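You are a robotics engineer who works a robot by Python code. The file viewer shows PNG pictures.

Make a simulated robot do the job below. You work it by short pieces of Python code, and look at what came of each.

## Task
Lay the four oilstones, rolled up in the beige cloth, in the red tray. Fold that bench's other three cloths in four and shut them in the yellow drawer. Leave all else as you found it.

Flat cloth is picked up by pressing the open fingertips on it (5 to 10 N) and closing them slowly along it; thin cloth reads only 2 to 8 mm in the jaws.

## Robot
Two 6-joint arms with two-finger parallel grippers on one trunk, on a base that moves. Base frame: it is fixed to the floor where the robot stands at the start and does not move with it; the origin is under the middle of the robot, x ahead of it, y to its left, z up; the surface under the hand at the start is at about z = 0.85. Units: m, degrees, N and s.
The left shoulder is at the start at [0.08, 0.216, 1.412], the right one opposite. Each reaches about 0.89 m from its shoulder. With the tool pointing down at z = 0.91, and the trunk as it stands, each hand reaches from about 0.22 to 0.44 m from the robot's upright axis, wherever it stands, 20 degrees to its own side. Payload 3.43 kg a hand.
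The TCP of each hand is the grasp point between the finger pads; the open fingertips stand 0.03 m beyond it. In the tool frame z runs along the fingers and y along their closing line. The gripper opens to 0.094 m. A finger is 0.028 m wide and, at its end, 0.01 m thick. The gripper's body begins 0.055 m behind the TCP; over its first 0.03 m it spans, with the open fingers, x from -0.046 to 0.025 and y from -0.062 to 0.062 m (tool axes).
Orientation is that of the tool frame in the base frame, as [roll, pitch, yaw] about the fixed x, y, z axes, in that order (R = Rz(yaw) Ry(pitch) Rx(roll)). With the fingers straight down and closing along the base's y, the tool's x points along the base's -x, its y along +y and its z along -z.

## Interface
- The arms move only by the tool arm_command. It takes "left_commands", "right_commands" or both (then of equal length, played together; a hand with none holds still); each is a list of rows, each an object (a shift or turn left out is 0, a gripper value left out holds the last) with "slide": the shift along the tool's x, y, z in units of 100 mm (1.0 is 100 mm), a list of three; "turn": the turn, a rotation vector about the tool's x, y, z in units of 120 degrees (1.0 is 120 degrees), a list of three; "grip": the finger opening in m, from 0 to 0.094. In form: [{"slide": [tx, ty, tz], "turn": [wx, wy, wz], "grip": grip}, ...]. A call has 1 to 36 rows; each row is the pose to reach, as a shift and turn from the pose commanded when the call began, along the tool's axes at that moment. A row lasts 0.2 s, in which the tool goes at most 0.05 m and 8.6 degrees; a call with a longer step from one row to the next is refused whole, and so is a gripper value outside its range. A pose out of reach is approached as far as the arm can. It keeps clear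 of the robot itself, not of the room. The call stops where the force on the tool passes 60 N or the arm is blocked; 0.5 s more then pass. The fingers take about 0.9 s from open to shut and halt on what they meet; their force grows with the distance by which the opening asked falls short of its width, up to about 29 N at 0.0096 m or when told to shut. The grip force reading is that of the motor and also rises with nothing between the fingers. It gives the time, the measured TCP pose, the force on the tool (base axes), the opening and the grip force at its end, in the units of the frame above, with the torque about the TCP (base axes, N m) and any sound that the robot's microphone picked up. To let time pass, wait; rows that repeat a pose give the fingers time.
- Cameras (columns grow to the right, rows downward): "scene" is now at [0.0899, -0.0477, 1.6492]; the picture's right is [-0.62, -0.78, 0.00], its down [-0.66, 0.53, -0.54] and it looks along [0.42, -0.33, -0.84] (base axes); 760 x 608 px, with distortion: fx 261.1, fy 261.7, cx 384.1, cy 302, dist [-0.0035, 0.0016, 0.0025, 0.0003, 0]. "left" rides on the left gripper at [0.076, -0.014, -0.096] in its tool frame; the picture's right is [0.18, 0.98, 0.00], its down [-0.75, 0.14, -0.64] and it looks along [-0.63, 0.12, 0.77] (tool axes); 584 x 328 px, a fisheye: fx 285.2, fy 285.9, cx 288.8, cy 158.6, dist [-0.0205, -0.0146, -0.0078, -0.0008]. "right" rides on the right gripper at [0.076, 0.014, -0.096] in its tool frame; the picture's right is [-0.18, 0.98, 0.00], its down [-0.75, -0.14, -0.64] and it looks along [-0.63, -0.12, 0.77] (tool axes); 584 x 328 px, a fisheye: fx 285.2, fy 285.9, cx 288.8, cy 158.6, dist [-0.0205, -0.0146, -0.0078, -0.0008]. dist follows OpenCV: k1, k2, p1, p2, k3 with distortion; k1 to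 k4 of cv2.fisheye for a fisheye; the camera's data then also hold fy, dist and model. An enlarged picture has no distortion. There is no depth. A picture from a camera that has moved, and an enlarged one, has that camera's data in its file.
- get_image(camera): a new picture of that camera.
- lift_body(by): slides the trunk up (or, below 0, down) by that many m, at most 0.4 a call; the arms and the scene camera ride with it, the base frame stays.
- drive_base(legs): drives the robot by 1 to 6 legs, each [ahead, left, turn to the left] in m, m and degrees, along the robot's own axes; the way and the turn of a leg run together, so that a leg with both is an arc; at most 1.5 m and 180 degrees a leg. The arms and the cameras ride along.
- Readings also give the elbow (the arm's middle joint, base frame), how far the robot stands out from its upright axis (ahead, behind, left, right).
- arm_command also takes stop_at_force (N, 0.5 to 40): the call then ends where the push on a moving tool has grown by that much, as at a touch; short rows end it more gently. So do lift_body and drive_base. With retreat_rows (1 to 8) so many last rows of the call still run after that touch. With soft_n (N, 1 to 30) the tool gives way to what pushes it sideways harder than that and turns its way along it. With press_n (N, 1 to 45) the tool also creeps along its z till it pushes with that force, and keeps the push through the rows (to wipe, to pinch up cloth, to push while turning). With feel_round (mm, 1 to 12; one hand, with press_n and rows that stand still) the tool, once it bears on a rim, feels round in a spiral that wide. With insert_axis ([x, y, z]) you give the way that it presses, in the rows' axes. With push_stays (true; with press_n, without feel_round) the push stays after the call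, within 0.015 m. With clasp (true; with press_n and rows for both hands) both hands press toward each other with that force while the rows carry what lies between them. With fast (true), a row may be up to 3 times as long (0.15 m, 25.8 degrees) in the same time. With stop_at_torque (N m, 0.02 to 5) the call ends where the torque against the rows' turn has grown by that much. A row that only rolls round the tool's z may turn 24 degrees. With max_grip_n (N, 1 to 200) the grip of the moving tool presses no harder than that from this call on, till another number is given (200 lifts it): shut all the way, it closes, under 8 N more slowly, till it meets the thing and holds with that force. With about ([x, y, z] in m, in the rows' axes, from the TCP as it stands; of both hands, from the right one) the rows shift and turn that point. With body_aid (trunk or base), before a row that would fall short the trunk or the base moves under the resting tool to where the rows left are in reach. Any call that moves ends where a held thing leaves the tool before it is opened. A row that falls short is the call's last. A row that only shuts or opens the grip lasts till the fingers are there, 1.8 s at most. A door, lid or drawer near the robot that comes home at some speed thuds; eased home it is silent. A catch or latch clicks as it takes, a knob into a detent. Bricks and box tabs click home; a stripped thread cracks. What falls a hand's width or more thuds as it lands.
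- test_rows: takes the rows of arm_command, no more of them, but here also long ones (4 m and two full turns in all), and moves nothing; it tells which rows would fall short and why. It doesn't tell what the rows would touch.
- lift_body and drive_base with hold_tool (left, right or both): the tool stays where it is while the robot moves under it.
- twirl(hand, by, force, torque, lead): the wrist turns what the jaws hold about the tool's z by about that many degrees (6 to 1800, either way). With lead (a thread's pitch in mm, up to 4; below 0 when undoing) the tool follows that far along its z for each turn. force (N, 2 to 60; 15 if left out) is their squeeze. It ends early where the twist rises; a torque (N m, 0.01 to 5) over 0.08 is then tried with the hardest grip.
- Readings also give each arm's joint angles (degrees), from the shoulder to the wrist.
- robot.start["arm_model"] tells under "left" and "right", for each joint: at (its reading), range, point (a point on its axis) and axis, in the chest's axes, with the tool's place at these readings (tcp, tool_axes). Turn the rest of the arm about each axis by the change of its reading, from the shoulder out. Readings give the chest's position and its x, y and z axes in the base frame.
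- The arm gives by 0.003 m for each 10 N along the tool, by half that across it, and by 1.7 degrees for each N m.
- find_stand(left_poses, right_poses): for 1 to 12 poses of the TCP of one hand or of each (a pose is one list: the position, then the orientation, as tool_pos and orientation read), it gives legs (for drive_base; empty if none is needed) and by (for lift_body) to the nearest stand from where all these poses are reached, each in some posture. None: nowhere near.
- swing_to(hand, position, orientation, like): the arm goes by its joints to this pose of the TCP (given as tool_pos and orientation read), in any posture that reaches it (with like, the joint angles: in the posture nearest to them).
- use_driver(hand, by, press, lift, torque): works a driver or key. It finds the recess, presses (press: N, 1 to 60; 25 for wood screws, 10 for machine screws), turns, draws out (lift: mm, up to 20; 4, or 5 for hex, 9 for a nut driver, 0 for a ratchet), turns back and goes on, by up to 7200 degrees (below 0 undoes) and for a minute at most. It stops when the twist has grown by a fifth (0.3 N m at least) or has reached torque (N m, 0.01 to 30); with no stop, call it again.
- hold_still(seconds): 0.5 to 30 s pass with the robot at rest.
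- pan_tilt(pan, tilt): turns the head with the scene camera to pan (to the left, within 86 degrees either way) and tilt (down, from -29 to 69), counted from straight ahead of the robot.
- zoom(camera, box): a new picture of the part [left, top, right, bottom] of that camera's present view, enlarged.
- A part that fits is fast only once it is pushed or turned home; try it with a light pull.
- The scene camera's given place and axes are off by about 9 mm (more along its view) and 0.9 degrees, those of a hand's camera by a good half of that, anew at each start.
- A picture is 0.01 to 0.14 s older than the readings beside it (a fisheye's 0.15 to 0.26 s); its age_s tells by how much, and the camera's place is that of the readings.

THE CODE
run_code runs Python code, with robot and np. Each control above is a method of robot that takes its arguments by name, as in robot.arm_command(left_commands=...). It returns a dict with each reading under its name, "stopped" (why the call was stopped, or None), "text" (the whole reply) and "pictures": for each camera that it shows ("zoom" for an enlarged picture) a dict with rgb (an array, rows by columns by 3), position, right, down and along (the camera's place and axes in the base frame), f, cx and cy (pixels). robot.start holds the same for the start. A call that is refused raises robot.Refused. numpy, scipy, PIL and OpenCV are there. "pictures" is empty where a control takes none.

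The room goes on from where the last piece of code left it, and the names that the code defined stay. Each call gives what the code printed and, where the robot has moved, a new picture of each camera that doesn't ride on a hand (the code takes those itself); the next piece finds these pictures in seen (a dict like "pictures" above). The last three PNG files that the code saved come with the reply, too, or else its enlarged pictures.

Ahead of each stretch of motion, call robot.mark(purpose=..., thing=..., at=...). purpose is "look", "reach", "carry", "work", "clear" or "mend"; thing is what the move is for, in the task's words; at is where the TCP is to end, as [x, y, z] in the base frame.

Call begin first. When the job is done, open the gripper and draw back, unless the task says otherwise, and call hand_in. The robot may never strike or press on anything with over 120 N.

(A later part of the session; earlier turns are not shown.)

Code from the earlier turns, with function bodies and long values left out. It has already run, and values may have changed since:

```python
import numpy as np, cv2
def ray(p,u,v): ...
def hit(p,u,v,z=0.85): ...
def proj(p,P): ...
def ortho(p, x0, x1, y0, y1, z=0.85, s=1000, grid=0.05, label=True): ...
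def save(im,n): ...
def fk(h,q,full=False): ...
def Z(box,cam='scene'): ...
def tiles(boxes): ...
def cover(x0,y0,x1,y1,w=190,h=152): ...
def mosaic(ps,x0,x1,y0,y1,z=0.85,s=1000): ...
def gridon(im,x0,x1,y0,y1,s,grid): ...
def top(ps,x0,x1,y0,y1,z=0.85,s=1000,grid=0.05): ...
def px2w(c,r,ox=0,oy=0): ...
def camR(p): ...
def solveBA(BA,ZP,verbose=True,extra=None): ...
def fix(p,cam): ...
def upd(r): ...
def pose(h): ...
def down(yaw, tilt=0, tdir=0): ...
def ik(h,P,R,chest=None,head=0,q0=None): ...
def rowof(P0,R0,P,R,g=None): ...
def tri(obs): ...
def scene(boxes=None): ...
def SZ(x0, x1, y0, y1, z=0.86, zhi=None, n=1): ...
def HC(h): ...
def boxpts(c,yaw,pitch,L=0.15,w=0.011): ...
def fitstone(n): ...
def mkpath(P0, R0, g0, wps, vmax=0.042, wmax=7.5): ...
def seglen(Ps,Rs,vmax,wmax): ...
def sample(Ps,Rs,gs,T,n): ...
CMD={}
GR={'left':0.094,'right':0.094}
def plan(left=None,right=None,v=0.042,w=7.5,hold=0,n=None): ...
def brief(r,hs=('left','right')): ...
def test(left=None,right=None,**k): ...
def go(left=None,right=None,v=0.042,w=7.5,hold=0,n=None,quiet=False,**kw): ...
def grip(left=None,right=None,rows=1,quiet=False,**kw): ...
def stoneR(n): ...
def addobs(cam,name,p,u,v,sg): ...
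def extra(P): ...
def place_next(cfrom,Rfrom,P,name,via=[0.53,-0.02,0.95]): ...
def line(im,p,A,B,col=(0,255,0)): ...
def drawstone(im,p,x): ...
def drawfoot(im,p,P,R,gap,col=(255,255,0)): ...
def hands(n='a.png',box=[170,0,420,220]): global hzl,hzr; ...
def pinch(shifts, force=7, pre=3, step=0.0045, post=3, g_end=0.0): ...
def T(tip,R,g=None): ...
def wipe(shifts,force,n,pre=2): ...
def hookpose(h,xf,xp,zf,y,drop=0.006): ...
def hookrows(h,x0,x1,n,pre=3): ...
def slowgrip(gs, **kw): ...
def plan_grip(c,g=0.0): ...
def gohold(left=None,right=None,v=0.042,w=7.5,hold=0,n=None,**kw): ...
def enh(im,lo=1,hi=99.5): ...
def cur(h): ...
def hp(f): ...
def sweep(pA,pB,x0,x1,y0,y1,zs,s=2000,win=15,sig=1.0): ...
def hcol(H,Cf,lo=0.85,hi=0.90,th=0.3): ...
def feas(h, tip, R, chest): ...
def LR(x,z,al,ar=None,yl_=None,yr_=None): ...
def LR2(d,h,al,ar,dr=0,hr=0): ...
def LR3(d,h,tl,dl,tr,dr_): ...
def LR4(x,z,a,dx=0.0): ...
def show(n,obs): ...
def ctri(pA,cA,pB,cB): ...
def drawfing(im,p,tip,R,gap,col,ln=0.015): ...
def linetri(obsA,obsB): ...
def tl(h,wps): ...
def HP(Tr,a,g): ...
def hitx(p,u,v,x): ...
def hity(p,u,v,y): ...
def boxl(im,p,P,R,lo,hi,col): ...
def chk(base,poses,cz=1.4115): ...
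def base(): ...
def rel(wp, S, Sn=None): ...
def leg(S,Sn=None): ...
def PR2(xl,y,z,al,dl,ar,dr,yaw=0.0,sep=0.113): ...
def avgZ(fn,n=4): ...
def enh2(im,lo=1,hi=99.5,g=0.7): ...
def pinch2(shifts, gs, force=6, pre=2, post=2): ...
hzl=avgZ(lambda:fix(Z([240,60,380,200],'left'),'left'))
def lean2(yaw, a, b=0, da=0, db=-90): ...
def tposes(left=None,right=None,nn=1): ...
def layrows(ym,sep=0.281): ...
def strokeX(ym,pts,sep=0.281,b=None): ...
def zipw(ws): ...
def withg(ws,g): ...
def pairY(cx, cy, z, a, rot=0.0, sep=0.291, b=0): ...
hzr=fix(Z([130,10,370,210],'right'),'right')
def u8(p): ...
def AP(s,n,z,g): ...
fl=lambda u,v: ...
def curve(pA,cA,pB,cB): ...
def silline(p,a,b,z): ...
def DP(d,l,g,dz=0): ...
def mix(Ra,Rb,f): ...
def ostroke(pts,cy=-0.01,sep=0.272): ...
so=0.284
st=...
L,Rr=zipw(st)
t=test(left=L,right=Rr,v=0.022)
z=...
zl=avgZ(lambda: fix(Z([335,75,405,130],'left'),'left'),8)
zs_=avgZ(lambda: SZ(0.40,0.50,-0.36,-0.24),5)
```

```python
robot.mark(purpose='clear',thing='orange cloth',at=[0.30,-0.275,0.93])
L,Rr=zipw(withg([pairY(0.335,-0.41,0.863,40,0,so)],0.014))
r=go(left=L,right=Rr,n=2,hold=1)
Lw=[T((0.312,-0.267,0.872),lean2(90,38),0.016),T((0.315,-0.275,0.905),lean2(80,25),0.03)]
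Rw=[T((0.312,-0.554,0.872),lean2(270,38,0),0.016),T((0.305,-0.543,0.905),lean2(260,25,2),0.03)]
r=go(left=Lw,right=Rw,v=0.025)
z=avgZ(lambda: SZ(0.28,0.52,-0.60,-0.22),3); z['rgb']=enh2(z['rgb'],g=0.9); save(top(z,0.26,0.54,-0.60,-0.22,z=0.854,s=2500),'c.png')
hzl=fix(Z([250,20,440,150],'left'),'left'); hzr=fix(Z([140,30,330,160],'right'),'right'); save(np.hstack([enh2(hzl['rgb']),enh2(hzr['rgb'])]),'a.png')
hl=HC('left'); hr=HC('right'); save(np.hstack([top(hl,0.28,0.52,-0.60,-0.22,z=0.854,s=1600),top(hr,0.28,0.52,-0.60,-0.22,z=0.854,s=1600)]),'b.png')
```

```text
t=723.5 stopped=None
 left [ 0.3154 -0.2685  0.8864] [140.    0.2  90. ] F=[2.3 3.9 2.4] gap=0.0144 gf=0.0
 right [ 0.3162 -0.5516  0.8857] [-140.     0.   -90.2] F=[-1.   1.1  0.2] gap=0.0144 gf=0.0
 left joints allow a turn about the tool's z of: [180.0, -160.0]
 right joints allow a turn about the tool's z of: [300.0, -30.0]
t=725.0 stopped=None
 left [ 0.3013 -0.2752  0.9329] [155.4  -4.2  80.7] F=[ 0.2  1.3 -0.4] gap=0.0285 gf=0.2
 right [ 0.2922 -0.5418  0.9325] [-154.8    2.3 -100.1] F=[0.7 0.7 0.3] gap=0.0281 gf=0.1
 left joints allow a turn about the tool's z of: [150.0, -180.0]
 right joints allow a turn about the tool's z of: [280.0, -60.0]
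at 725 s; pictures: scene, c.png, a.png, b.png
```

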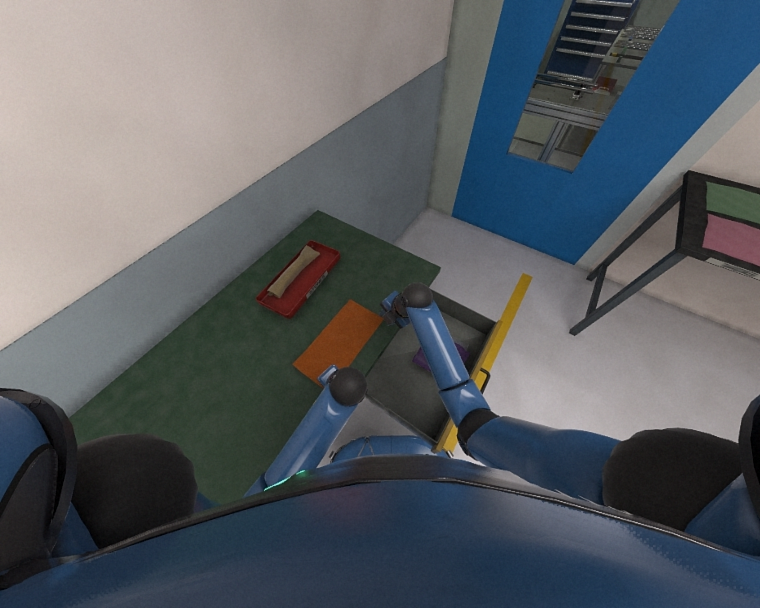

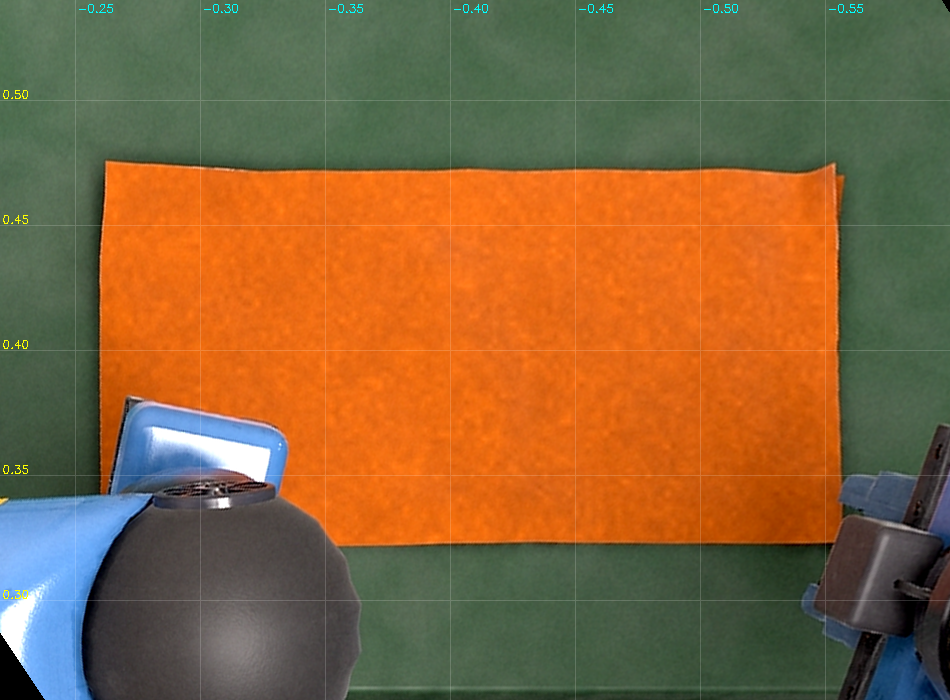

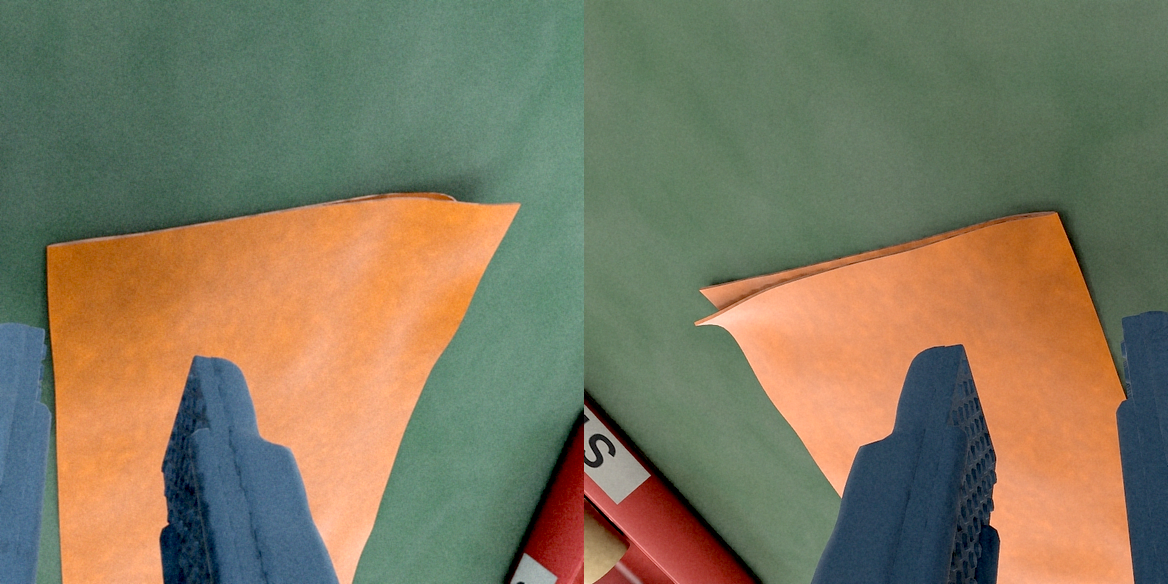

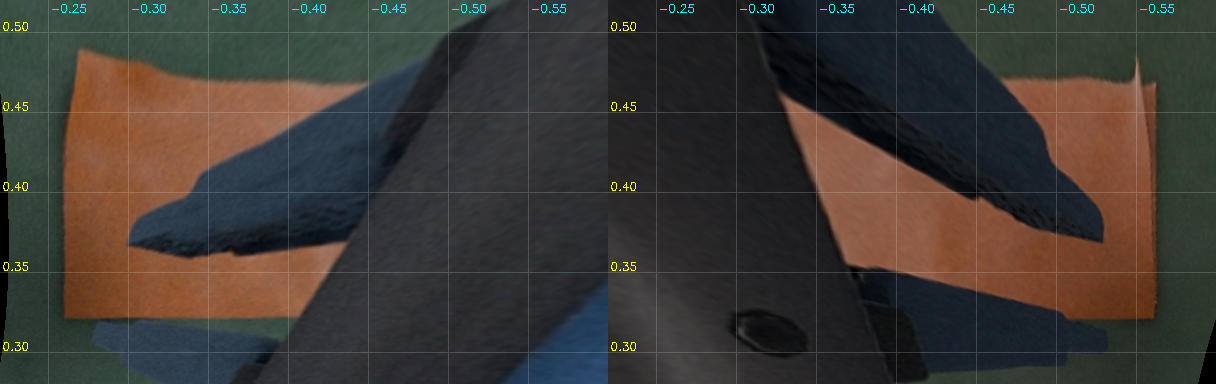

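```python
ym=-0.414
Lw=[T((0.39,-0.345,0.912),lean2(40,10),0.045),T((0.451,ym+0.005,0.885),down(3),0.054),T((0.456,ym,0.855),down(0),0.054)]
Rw=[T((0.317,-0.475,0.912),lean2(220,10),0.045),T((0.335,ym-0.005,0.885),down(183),0.054),T((0.337,ym,0.855),down(180),0.054)]
t=test(left=Lw,right=Rw)
if 'short' not in t['text']:
    robot.mark(purpose='reach',thing='orange cloth, middle of the folded strip',at=[0.456,ym,0.885])
    r=go(left=Lw,right=Rw)
    hands('b.png',[170,20,420,180]); save(np.hstack([enh2(hzl['rgb']),enh2(hzr['rgb'])]),'b.png')
    robot.mark(purpose='work',thing='orange cloth, pinch both layers',at=[0.457,ym,0.8825])
    r=pinch({'left':(0.002,0,0),'right':(-0.002,0,0)},force=7,pre=1,step=0.006,post=0,g_end=0.018)
    hands('a.png',[220,20,370,160]); save(np.hstack([enh2(hzl['rgb']),enh2(hzr['rgb'])]),'a.png')
```

```text
13 rows: every row is in reach
t=728.0 stopped=None
 left [ 0.4575 -0.4132  0.8847] [180.    0.    0.3] F=[0.5 0.5 0.9] gap=0.0536 gf=0.1
 right [ 0.3366 -0.4133  0.885 ] [-180.     0.1  179.9] F=[ 1.3 -0.2 -0.3] gap=0.0543 gf=0.2
 left joints allow a turn about the tool's z of: [50.0, -290.0]
 right joints allow a turn about the tool's z of: [180.0, -150.0]
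t=745.5 stopped=None
 left [ 0.4581 -0.4134  0.8824] [-179.9   -0.2    0.3] F=[-0.3  2.9  7.8] gap=0.0179 gf=1.9
 right [ 0.3364 -0.4132  0.8819] [-180.     0.1  179.9] F=[2.7 0.7 7.9] gap=0.0171 gf=0.6
 left joints allow a turn about the tool's z of: [40.0, -290.0]
 right joints allow a turn about the tool's z of: [180.0, -150.0]
at 745 s; pictures: scene, b.png, a.png
```

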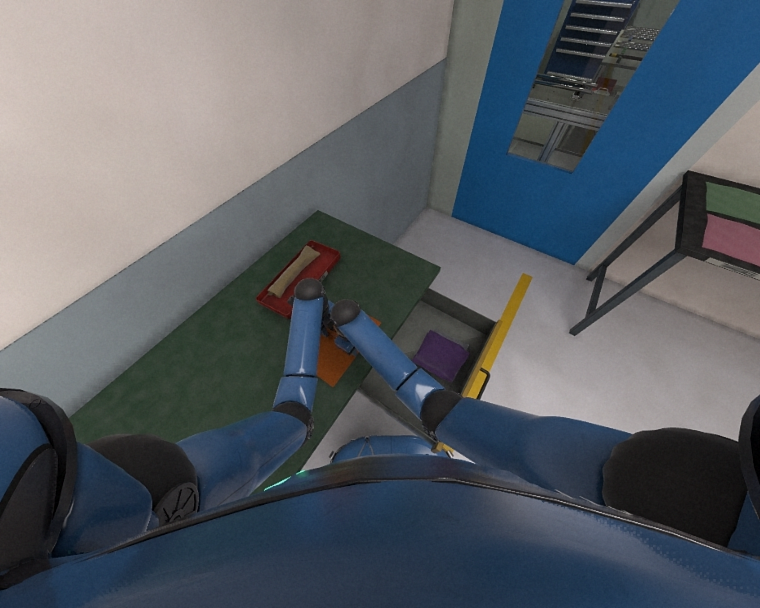

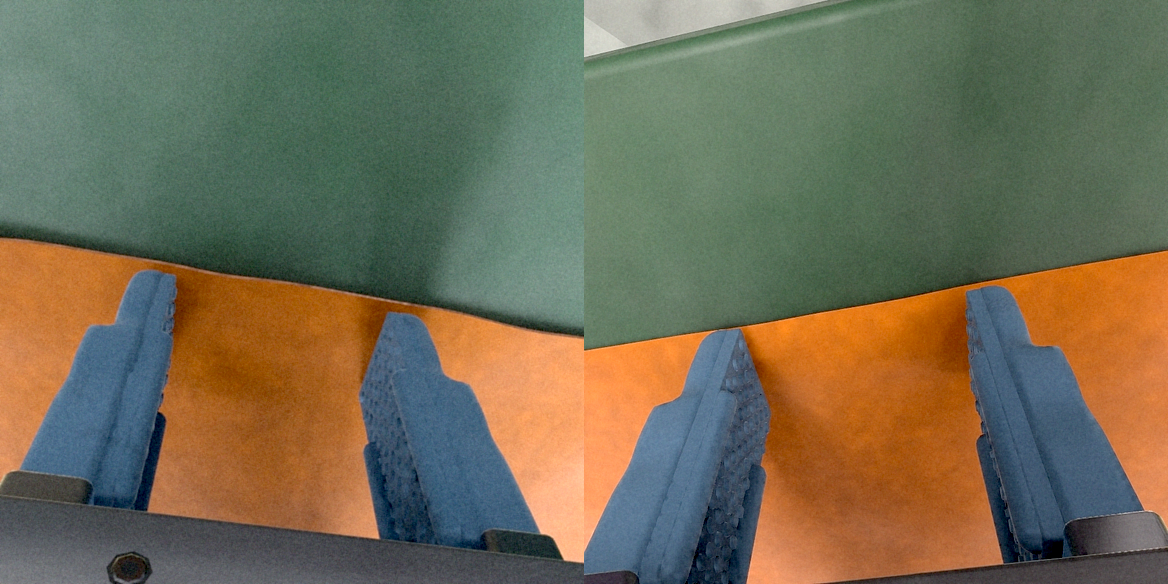

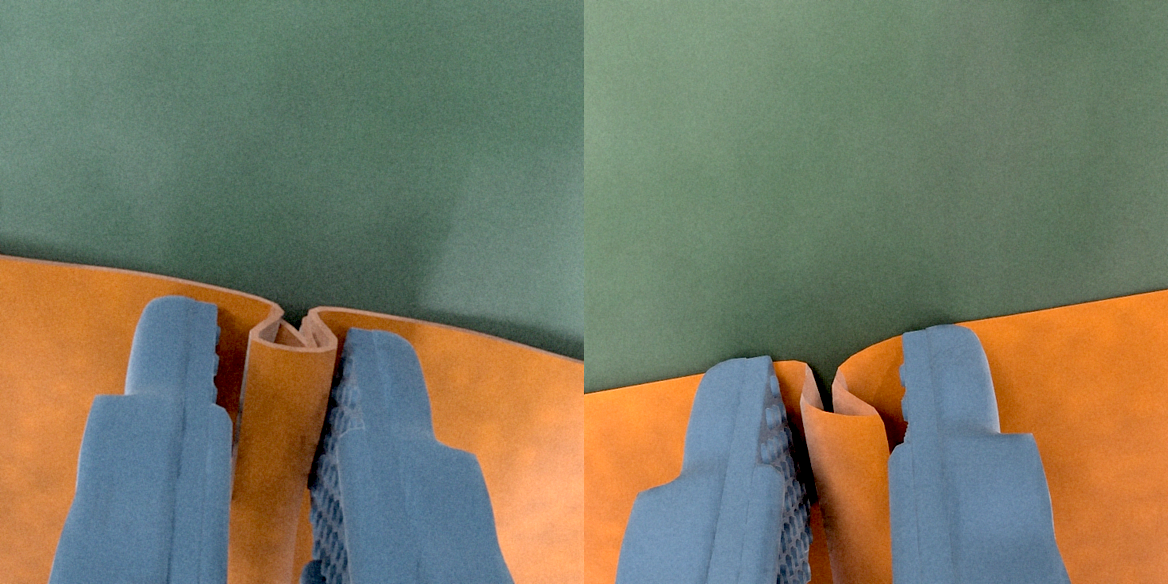

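```python
r=pinch({'left':(0.001,0,0),'right':(-0.001,0,0)},force=6,pre=0,step=0.009,post=1)
hands('b.png',[220,20,370,160]); save(np.hstack([enh2(hzl['rgb']),enh2(hzr['rgb'])]),'b.png')
sep=0.119
if min(r['left_finger_gap'],r['right_finger_gap'])>0.004 and min(r['left_gripper_force'],r['right_gripper_force'])>12:
    robot.mark(purpose='work',thing='orange cloth, second fold',at=[0.452,-0.415,0.96])
    L,Rr=zipw([PR2(0.457,-0.414,0.885,2,-90,2,-75,sep=0.120),PR2(0.452,-0.422,0.93,10,-88,11,-55,sep=sep)]); t=test(left=L,right=Rr,v=0.02)
    r=gohold(left=L,right=Rr,v=0.02)
    hands('a.png',[150,0,440,220]); save(np.hstack([enh2(hzl['rgb']),enh2(hzr['rgb'])]),'a.png')
```

```text
t=751.4 stopped=None
 left [ 0.4588 -0.4131  0.8825] [-180.    -0.1    0.2] F=[-3.3  0.9  6.1] gap=0.0099 gf=28.8
 right [ 0.3358 -0.4131  0.8819] [180.    0.5 179.9] F=[6.  0.4 5.4] gap=0.0057 gf=3.3
 left joints allow a turn about the tool's z of: [40.0, -290.0]
 right joints allow a turn about the tool's z of: [180.0, -150.0]
at 751 s; pictures: scene, b.png
```

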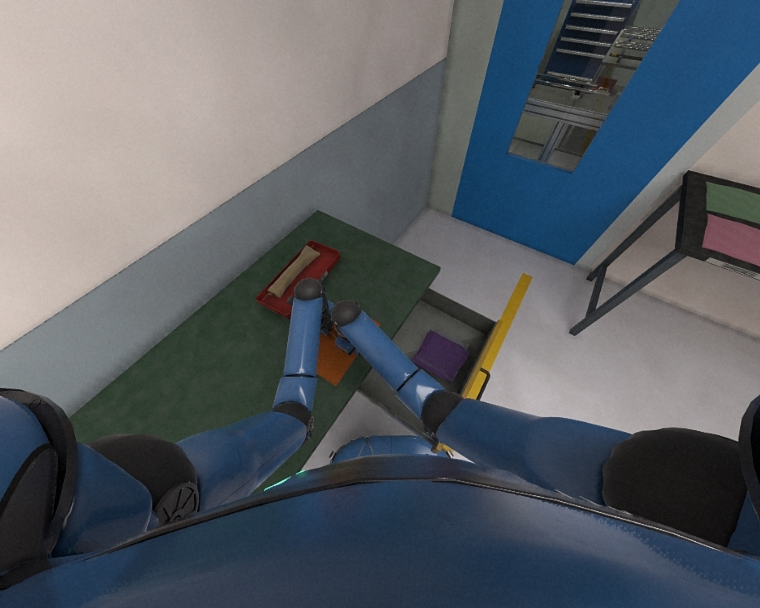

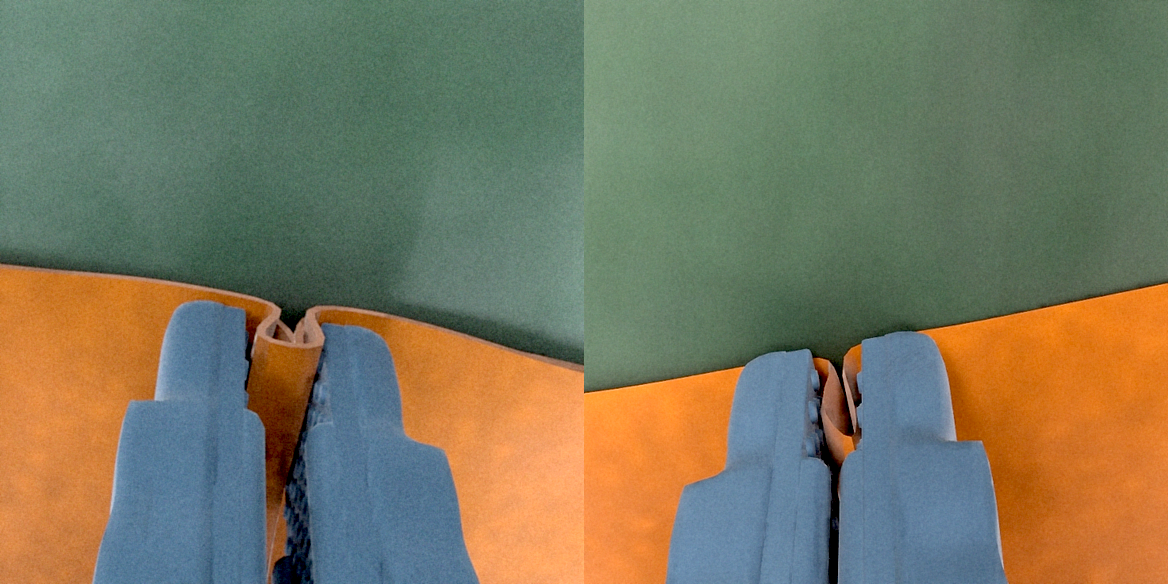

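```python
r=upd(robot.arm_command(right_commands=[{'slide':[-0.005,0,0],'grip':0.0075},{'slide':[-0.01,0,0],'grip':0.0},{'slide':[-0.015,0,0],'grip':0.0},{'slide':[-0.02,0,0],'grip':0.0}])); CMD.pop('right',None); GR['right']=0.0; brief(r)
if min(r['left_finger_gap'],r['right_finger_gap'])>0.0035 and min(r['left_gripper_force'],r['right_gripper_force'])>12:
    robot.mark(purpose='work',thing='orange cloth, second fold',at=[0.452,-0.415,0.96])
    L,Rr=zipw([PR2(0.457,-0.414,0.885,2,-90,2,-75,sep=0.119),PR2(0.452,-0.422,0.93,10,-88,11,-55,sep=0.118)]); t=test(left=L,right=Rr,v=0.02)
    r=gohold(left=L,right=Rr,v=0.02)
    hands('a.png',[150,0,440,220]); save(np.hstack([enh2(hzl['rgb']),enh2(hzr['rgb'])]),'a.png')
```

```text
t=753.2 stopped=None
 left [ 0.459  -0.4133  0.8825] [-180.    -0.1    0.3] F=[-2.1  1.3  6.6] gap=0.0099 gf=28.8
 right [ 0.3358 -0.4132  0.8819] [-179.7    0.2  179.9] F=[2.1 0.4 4. ] gap=0.0042 gf=26.5
 right joints allow a turn about the tool's z of: [180.0, -150.0]
6 rows: every row is in reach
t=754.8 stopped=None
 left [ 0.4522 -0.4167  0.96  ] [170.2  -0.5  -0.1] F=[-0.4  1.4 -0.4] gap=0.0095 gf=28.4
 right [ 0.3312 -0.4175  0.9573] [-171.2    6.1 -179.2] F=[1.9 0.3 0.3] gap=0.0042 gf=26.9
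 left joints allow a turn about the tool's z of: [40.0, -290.0]
 right joints allow a turn about the tool's z of: [180.0, -150.0]
at 755 s; pictures: scene, a.png
```

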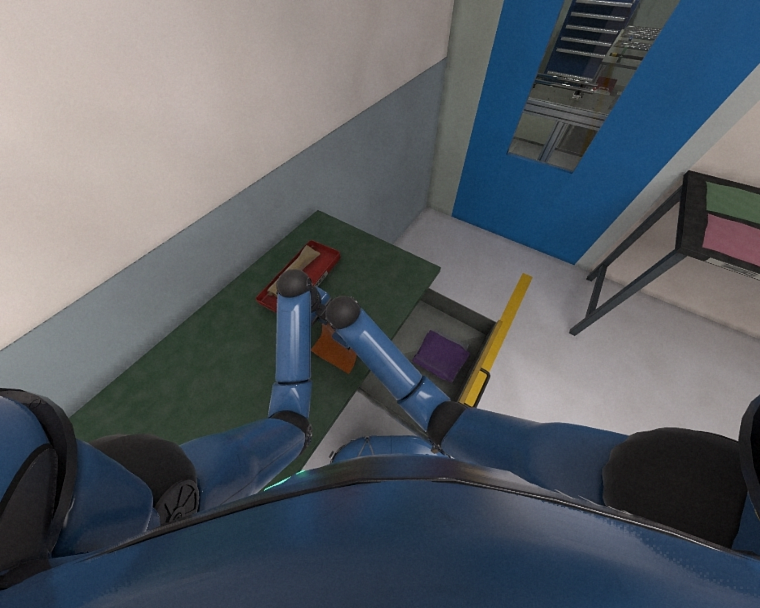

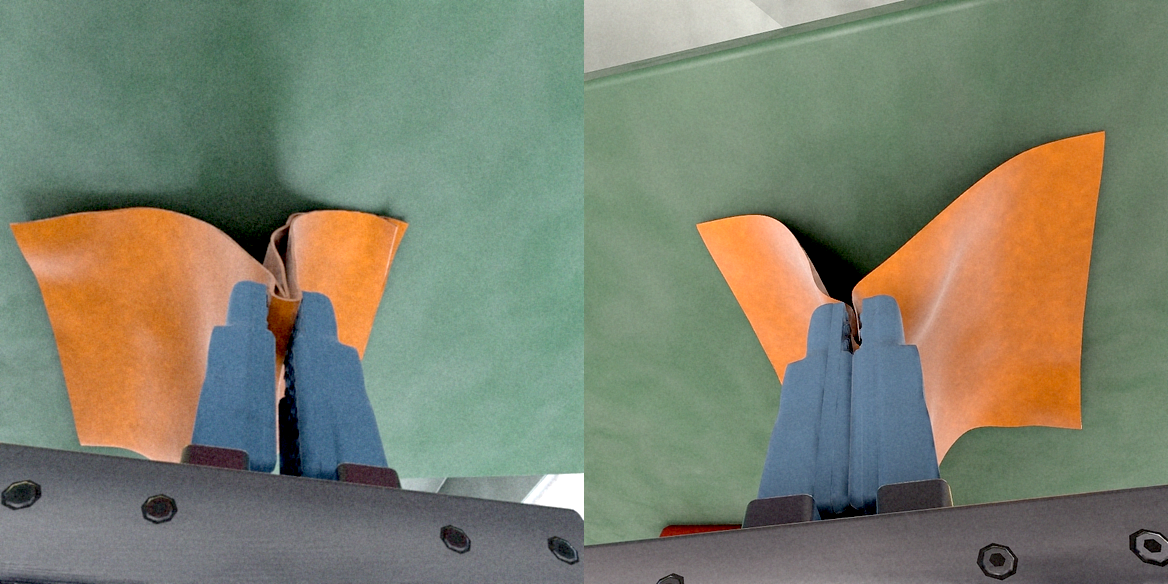

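```python
sep=0.1175
L,Rr=zipw([PR2(0.445,-0.435,0.97,16,-87,18,-48,sep=sep),PR2(0.428,-0.46,1.004,22,-86,25,-45,sep=sep)]); t=test(left=L,right=Rr,v=0.025)
r=gohold(left=L,right=Rr,v=0.025)
hands('a.png',[150,0,440,220]); save(np.hstack([enh2(hzl['rgb']),enh2(hzr['rgb'])]),'a.png')
zw=avgZ(lambda: SZ(0.0,0.19,-0.72,-0.50,z=0.712),3); zw['rgb']=enh2(zw['rgb']); save(top(zw,-0.02,0.21,-0.73,-0.50,z=0.72,s=3300),'b.png')
```

```text
5 rows: every row is in reach
t=756.7 stopped=None
 left [ 0.4284 -0.4492  1.0317] [158.1  -1.3   0.1] F=[-0.3  1.8  0.8] gap=0.0095 gf=28.7
 right [ 0.3018 -0.4513  1.0301] [-161.8   17.4 -177.4] F=[ 1.8  0.2 -0.6] gap=0.0042 gf=26.5
 left joints allow a turn about the tool's z of: [50.0, -290.0]
 right joints allow a turn about the tool's z of: [190.0, -150.0]
at 758 s; pictures: scene, a.png, b.png
```

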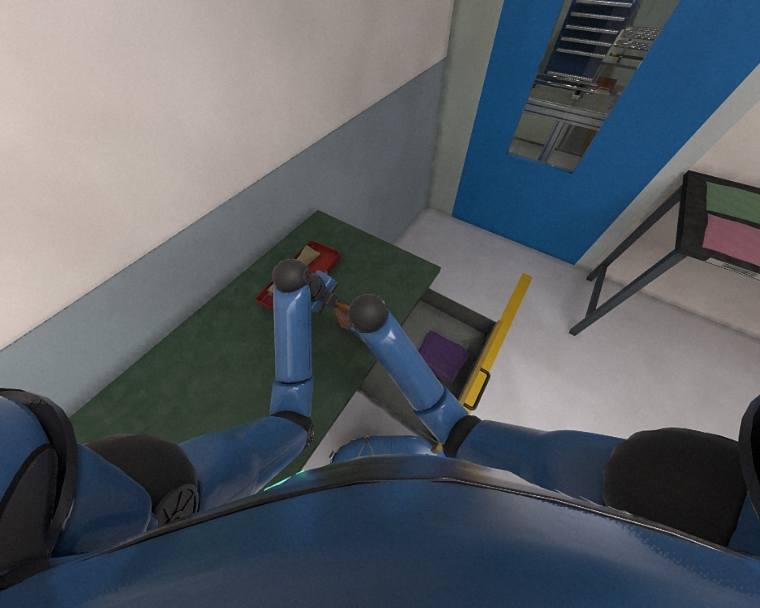

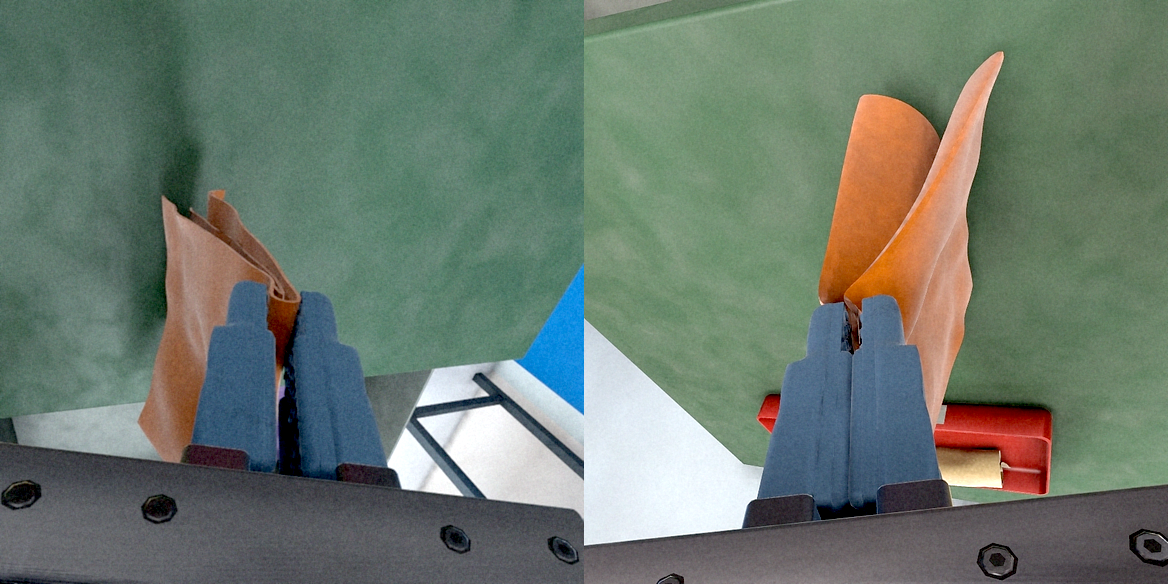

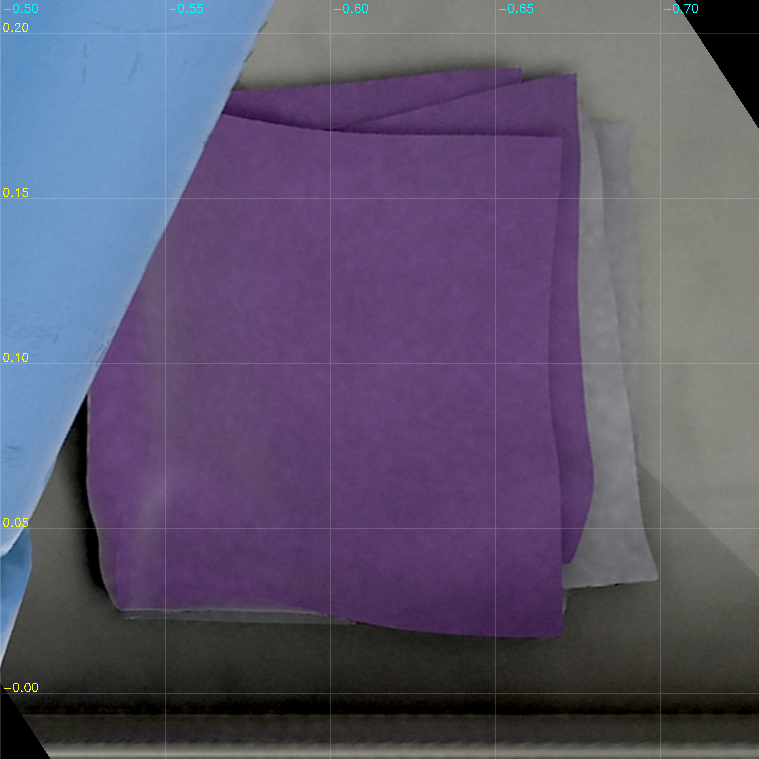

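```python
car=[PR2(0.33,-0.53,1.007,26,-88,27,-55,sep=sep),PR2(0.22,-0.60,1.004,30,-90,30,-72,sep=sep),PR2(0.165,-0.65,0.95,35,-90,35,-86,sep=sep),PR2(0.155,-0.672,0.885,40,-90,40,-90,sep=sep)]
L,Rr=zipw(car); t=test(left=L,right=Rr,v=0.035)
if 'short' not in t['text']:
    robot.mark(purpose='carry',thing='orange cloth to the yellow drawer',at=[0.155,-0.653,0.908])
    r=gohold(left=L,right=Rr,v=0.035)
    hzl=fix(Z([20,0,380,240],'left'),'left'); hzr=fix(Z([200,0,560,240],'right'),'right'); save(np.hstack([enh2(hzl['rgb']),enh2(hzr['rgb'])]),'a.png')
    z=SZ(-0.03,0.26,-0.76,-0.48,z=0.71,zhi=0.9); save(enh2(z['rgb']),'b.png')
```

```text
13 rows: every row is in reach
t=761.3 stopped=None
 left [ 0.1552 -0.6537  0.9072] [140.1   0.1   0.2] F=[1.  1.3 1. ] gap=0.0087 gf=26.3
 right [ 0.0366 -0.6527  0.9072] [-139.9    0.   179.6] F=[ 1.2 -0.8  1.4] gap=0.0042 gf=26.8
 left joints allow a turn about the tool's z of: [90.0, -250.0]
 right joints allow a turn about the tool's z of: [220.0, -120.0]
at 762 s; pictures: scene, a.png, b.png
```

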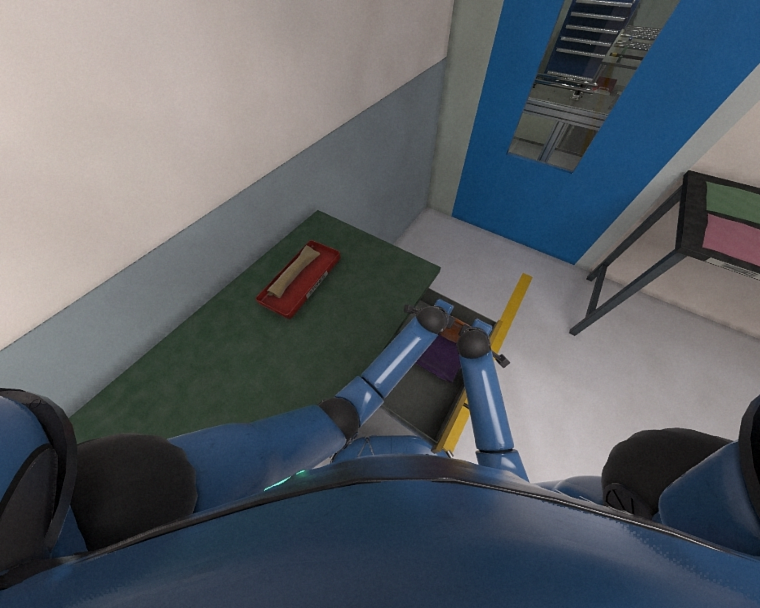

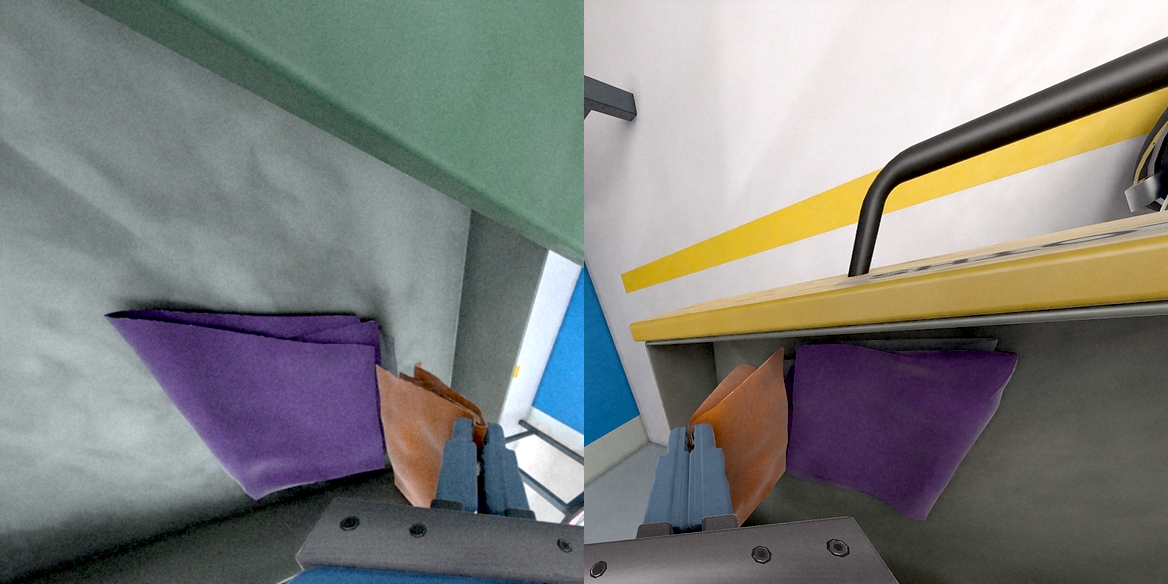

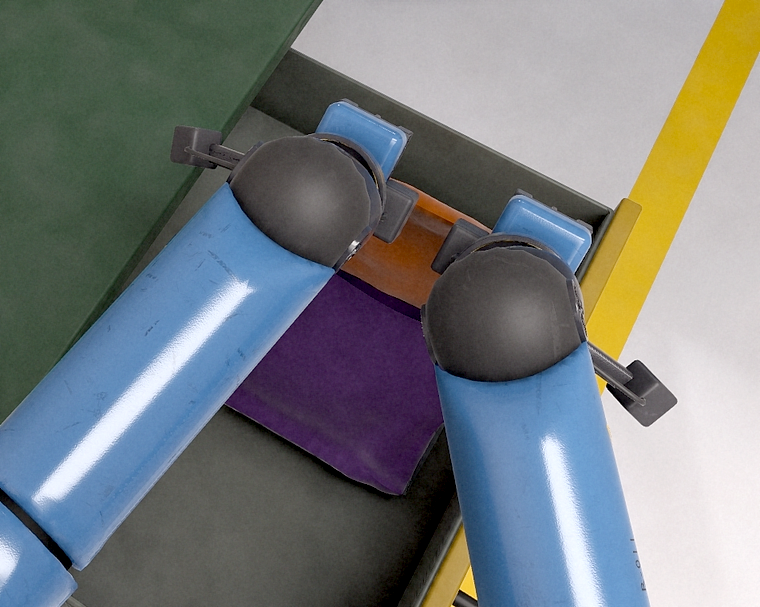

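```python
show('purple closed corner',[(hzl,258,499),(hzr,1017-584,354),(z,402,494)])
show('purple fold, open side',[(hzl,107,315),(hzr,925-584,520)])
show('purple top hem corner fold side',[(hzl,383,468),(hzr,797-584,345)])
show('purple top hem corner open side',[(hzl,374,347),(hzr,787-584,471)])
show('orange lead corner fold side',[(hzl,395,484),(hzr,783-584,347)])
show('orange lead corner open side',[(hzl,376,365),(hzr,783-584,473)])
print(hit(hzr,748-584,365,0.757),hit(hzl,416,364,0.757))
```

```text
purple closed corner [ 0.0257 -0.5338  0.7299] [3.4, 4.7, 1.0]
purple fold, open side [ 0.1817 -0.5218  0.7302] [5.4, 2.4]
purple top hem corner fold side [ 0.017  -0.6668  0.7267] [0.0, 0.1]
purple top hem corner open side [ 0.171  -0.6652  0.7307] [2.6, 1.8]
orange lead corner fold side [ 0.0109 -0.6685  0.7577] [0.8, 1.3]
orange lead corner open side [ 0.1601 -0.6615  0.7482] [0.0, 0.0]
[ 0.026  -0.7024  0.757 ] [ 0.1635 -0.698   0.757 ]
at 762 s; pictures: none, as the robot has not moved
```

```python
stk=[PR2(0.156,y,z_,a,-90,a,-90,sep=sep) for y,z_,a in [(-0.663,0.863,40),(-0.634,0.848,39),(-0.604,0.824,36),(-0.566,0.785,33),(-0.539,0.756,33),(-0.525,0.745,35)]]
L,Rr=zipw(stk); t=test(left=L,right=Rr,v=0.02,w=5)
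if 'short' not in t['text']:
    robot.mark(purpose='carry',thing='orange cloth, lay in the yellow drawer',at=[0.156,-0.508,0.77])
    r=gohold(left=L,right=Rr,v=0.02,w=5)
    zl=avgZ(lambda: fix(Z([250,30,450,200],'left'),'left'),4); save(enh2(zl['rgb']),'a.png')
    zw=avgZ(lambda: SZ(0.0,0.19,-0.72,-0.50,z=0.73),4); zw['rgb']=enh2(zw['rgb']); save(top(zw,-0.02,0.21,-0.72,-0.49,z=0.735,s=3300),'b.png')
```

```text
12 rows: every row is in reach
t=765.1 stopped=None
 left [ 0.157  -0.5072  0.7687] [144.9  -0.4  -0.1] F=[ 1.1  3.2 -1. ] gap=0.0087 gf=26.5
 right [ 0.0377 -0.5078  0.7689] [-145.4    0.2 -179.9] F=[0.2 0.2 1.3] gap=0.0042 gf=26.5
 left joints allow a turn about the tool's z of: [100.0, -240.0]
 right joints allow a turn about the tool's z of: [180.0, -160.0]
at 765 s; pictures: scene, a.png, b.png
```

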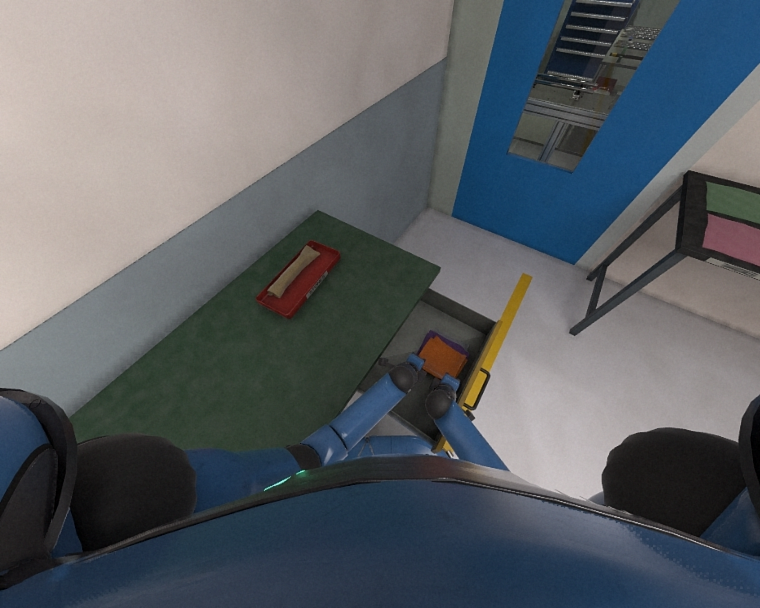

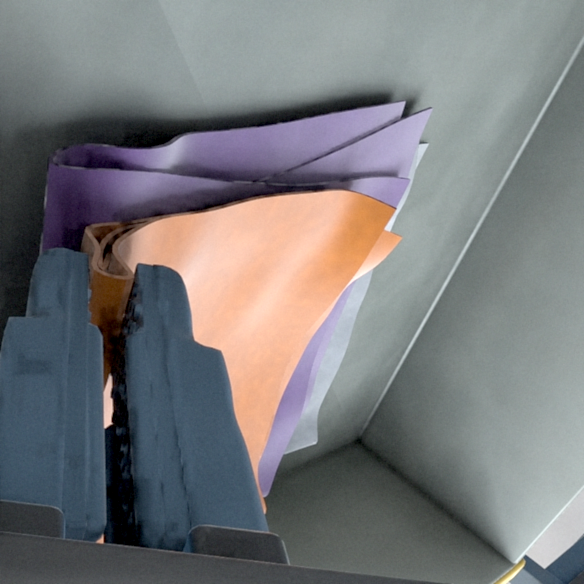

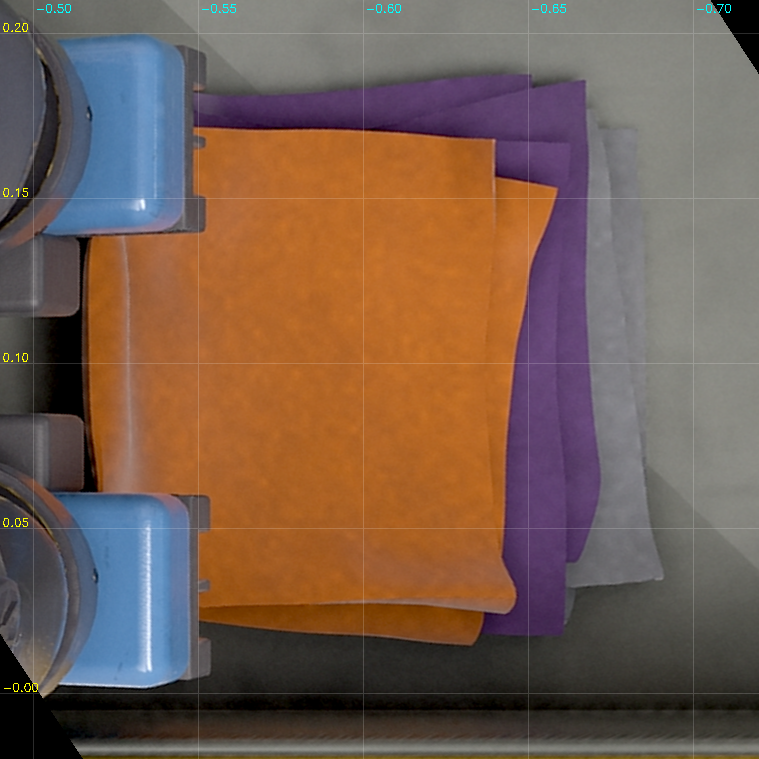

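```python
robot.mark(purpose='clear',thing='orange cloth',at=[0.156,-0.455,0.88])
L,Rr=zipw(withg([PR2(0.156,-0.522,0.747,35,-90,35,-90,sep=sep)],0.022))
r=go(left=L,right=Rr,n=2,hold=1)
out=withg([PR2(0.156,-0.499,0.754,33,-90,33,-90,sep=sep),PR2(0.156,-0.482,0.787,26,-90,26,-90,sep=sep+0.003),PR2(0.158,-0.468,0.85,18,-90,16,-75,sep=sep+0.012)],0.024)
L,Rr=zipw(out); t=test(left=L,right=Rr,v=0.025)
if 'short' not in t['text']:
    r=go(left=L,right=Rr,v=0.025)
    zl=avgZ(lambda: fix(Z([250,20,450,190],'left'),'left'),3); zr=avgZ(lambda: fix(Z([130,20,330,190],'right'),'right'),3); save(np.hstack([enh2(zl['rgb']),enh2(zr['rgb'])]),'a.png')
    zw=avgZ(lambda: SZ(0.0,0.19,-0.72,-0.48,z=0.73),3); zw['rgb']=enh2(zw['rgb']); save(top(zw,-0.02,0.21,-0.71,-0.48,z=0.735,s=3300),'b.png')
```

```text
t=766.2 stopped=None
 left [ 0.1559 -0.5059  0.7722] [145.1   0.2  -0.1] F=[ 0.3  3.1 -1.5] gap=0.0217 gf=0.1
 right [ 0.0383 -0.5043  0.7706] [-145.1   -0.2  179.6] F=[ 0.5 -0.7  1. ] gap=0.0220 gf=0.0
 left joints allow a turn about the tool's z of: [100.0, -240.0]
 right joints allow a turn about the tool's z of: [180.0, -160.0]
7 rows: every row is in reach
t=768.0 stopped=None
 left [ 0.1575 -0.4577  0.879 ] [161.6   0.    0.2] F=[-0.7  2.7 -2. ] gap=0.0247 gf=0.1
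 right [ 0.0262 -0.459   0.8783] [-164.5    4.2 -179.6] F=[1.4 0.2 0.4] gap=0.0251 gf=0.0
 left joints allow a turn about the tool's z of: [90.0, -250.0]
 right joints allow a turn about the tool's z of: [200.0, -130.0]
at 768 s; pictures: scene, a.png, b.png
```

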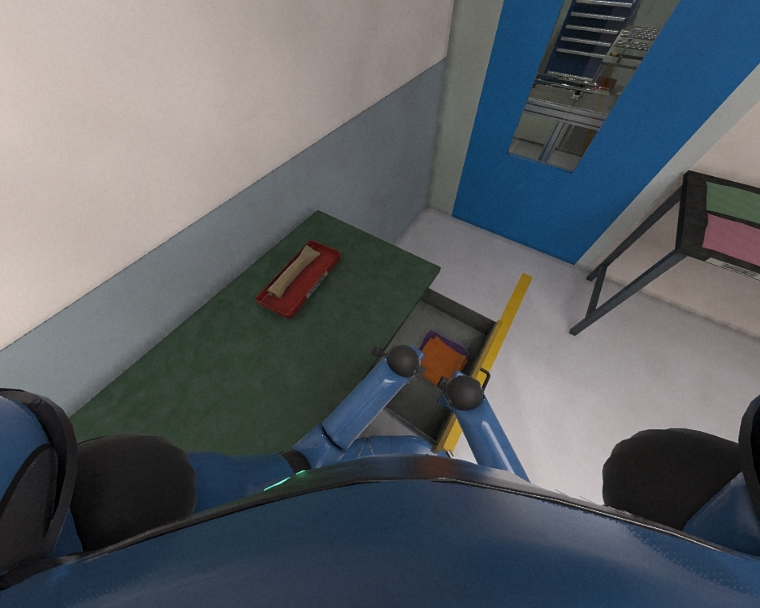

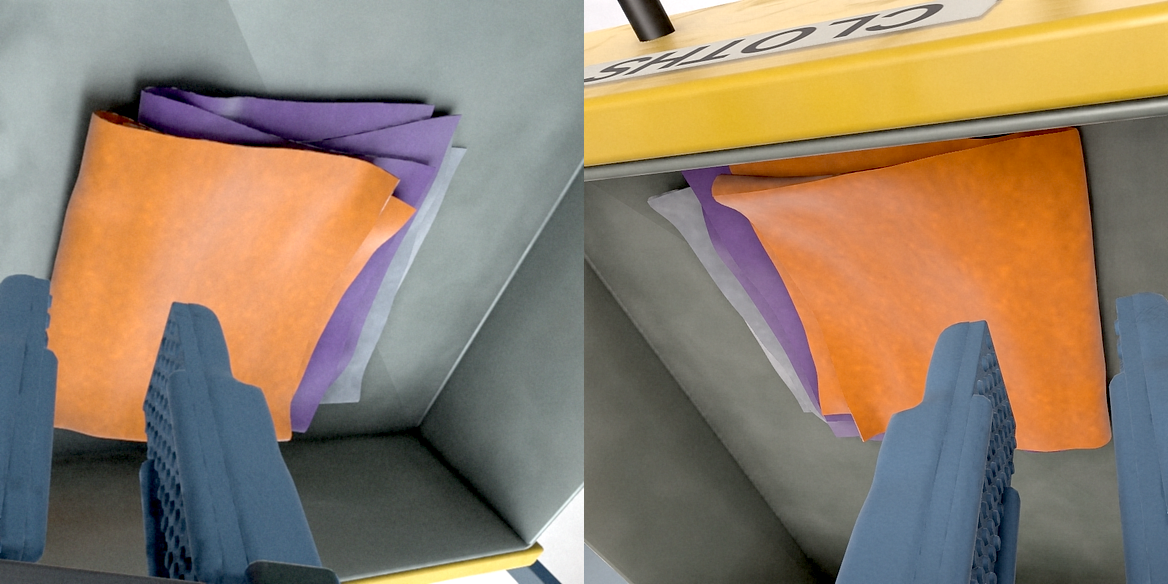

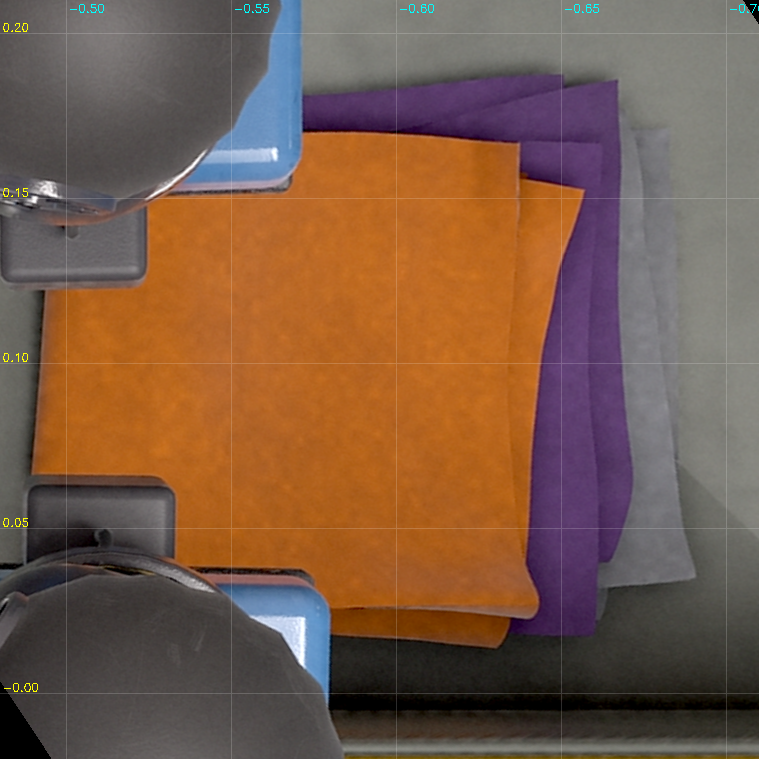

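```python
RP=down(178,58,-2)
Rw=[T((-0.02,-0.485,0.872),down(180,24,-40),0.02),T((-0.07,-0.525,0.845),down(179,45,-10),0.02),T((-0.065,-0.55,0.80),RP,0.02),T((-0.042,-0.555,0.783),RP,0.02)]
Lw=[T((0.18,-0.45,0.895),down(5,15,-85),0.03),T((0.27,-0.385,0.92),down(20,12,-70),0.04),T((0.38,-0.30,0.935),down(40,12,-55),0.05),T((0.45,-0.24,0.94),down(55,14,-40),0.06)]
t=test(left=Lw,right=Rw)
push=[T((x,-0.555,0.783),RP,0.02) for x in (0.03,0.10,0.17,0.22,0.275)]
tposes(Lw+[Lw[-1]]*5,Rw+push)
chk(base(),[('right',w) for w in Rw+push])
zt=avgZ(lambda: SZ(0.58,0.82,-0.74,-0.35,zhi=0.9),3); save(enh2(zt['rgb'],g=0.9),'a.png')
```

```text
13 rows: right hand would fall short: row 3, 4, 5, 6, 7, 8, 9, 10, 11, 12, 13 (row 3: the arm would meet the robot's body; short by 0.01 m and 3.0 degrees; another posture of the arm reaches the last pose; with body_aid the robot looks for a place from which the rows are in reach)
right hand would fall short: row 1, 2, 3, 4, 5, 6, 7 (row 1: the arm would meet the robot's body; short by 0.004 m and 1.0 degrees; another posture of the arm reaches the last pose; with body_aid the robot looks for a place from which the rows are in reach)
right [-0.029 -0.477  0.899] [ 16. -38.   0. 131.  13. -74. -73.] 0.0 [-0.193 -0.12   1.102]
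right [-0.091 -0.521  0.866] [  61.  -21.    0.  109.   43. -101. -113.] 0.0 [-0.089 -0.216  1.061]
right [-0.09  -0.549  0.816] [  62.   -9.    0.   83.   51. -103. -118.] 0.0 [-0.123 -0.284  1.048]
right [-0.067 -0.554  0.799] [  58.   -9.    0.   79.   53.  -97. -118.] 0.0 [-0.126 -0.285  1.048]
right [ 0.005 -0.554  0.799] [  42.  -12.    0.   82.   58.  -85. -110.] 0.0 [-0.128 -0.265  1.049]
right [ 0.075 -0.554  0.799] [  26.  -12.    0.   82.   62.  -72. -102.] 0.0 [-0.139 -0.264  1.049]
right [ 0.145 -0.554  0.799] [ 11.  -9.   0.  80.  64. -59. -95.] 0.0 [-0.141 -0.284  1.048]
right [ 0.195 -0.554  0.799] [  2.  -5.   0.  76.  64. -51. -90.] 0.0 [-0.132 -0.304  1.047]
right [ 0.25  -0.554  0.799] [ -6.  -0.   0.  70.  64. -44. -86.] 0.0 [-0.11  -0.33   1.049]
at 768 s; pictures: scene, a.png
```

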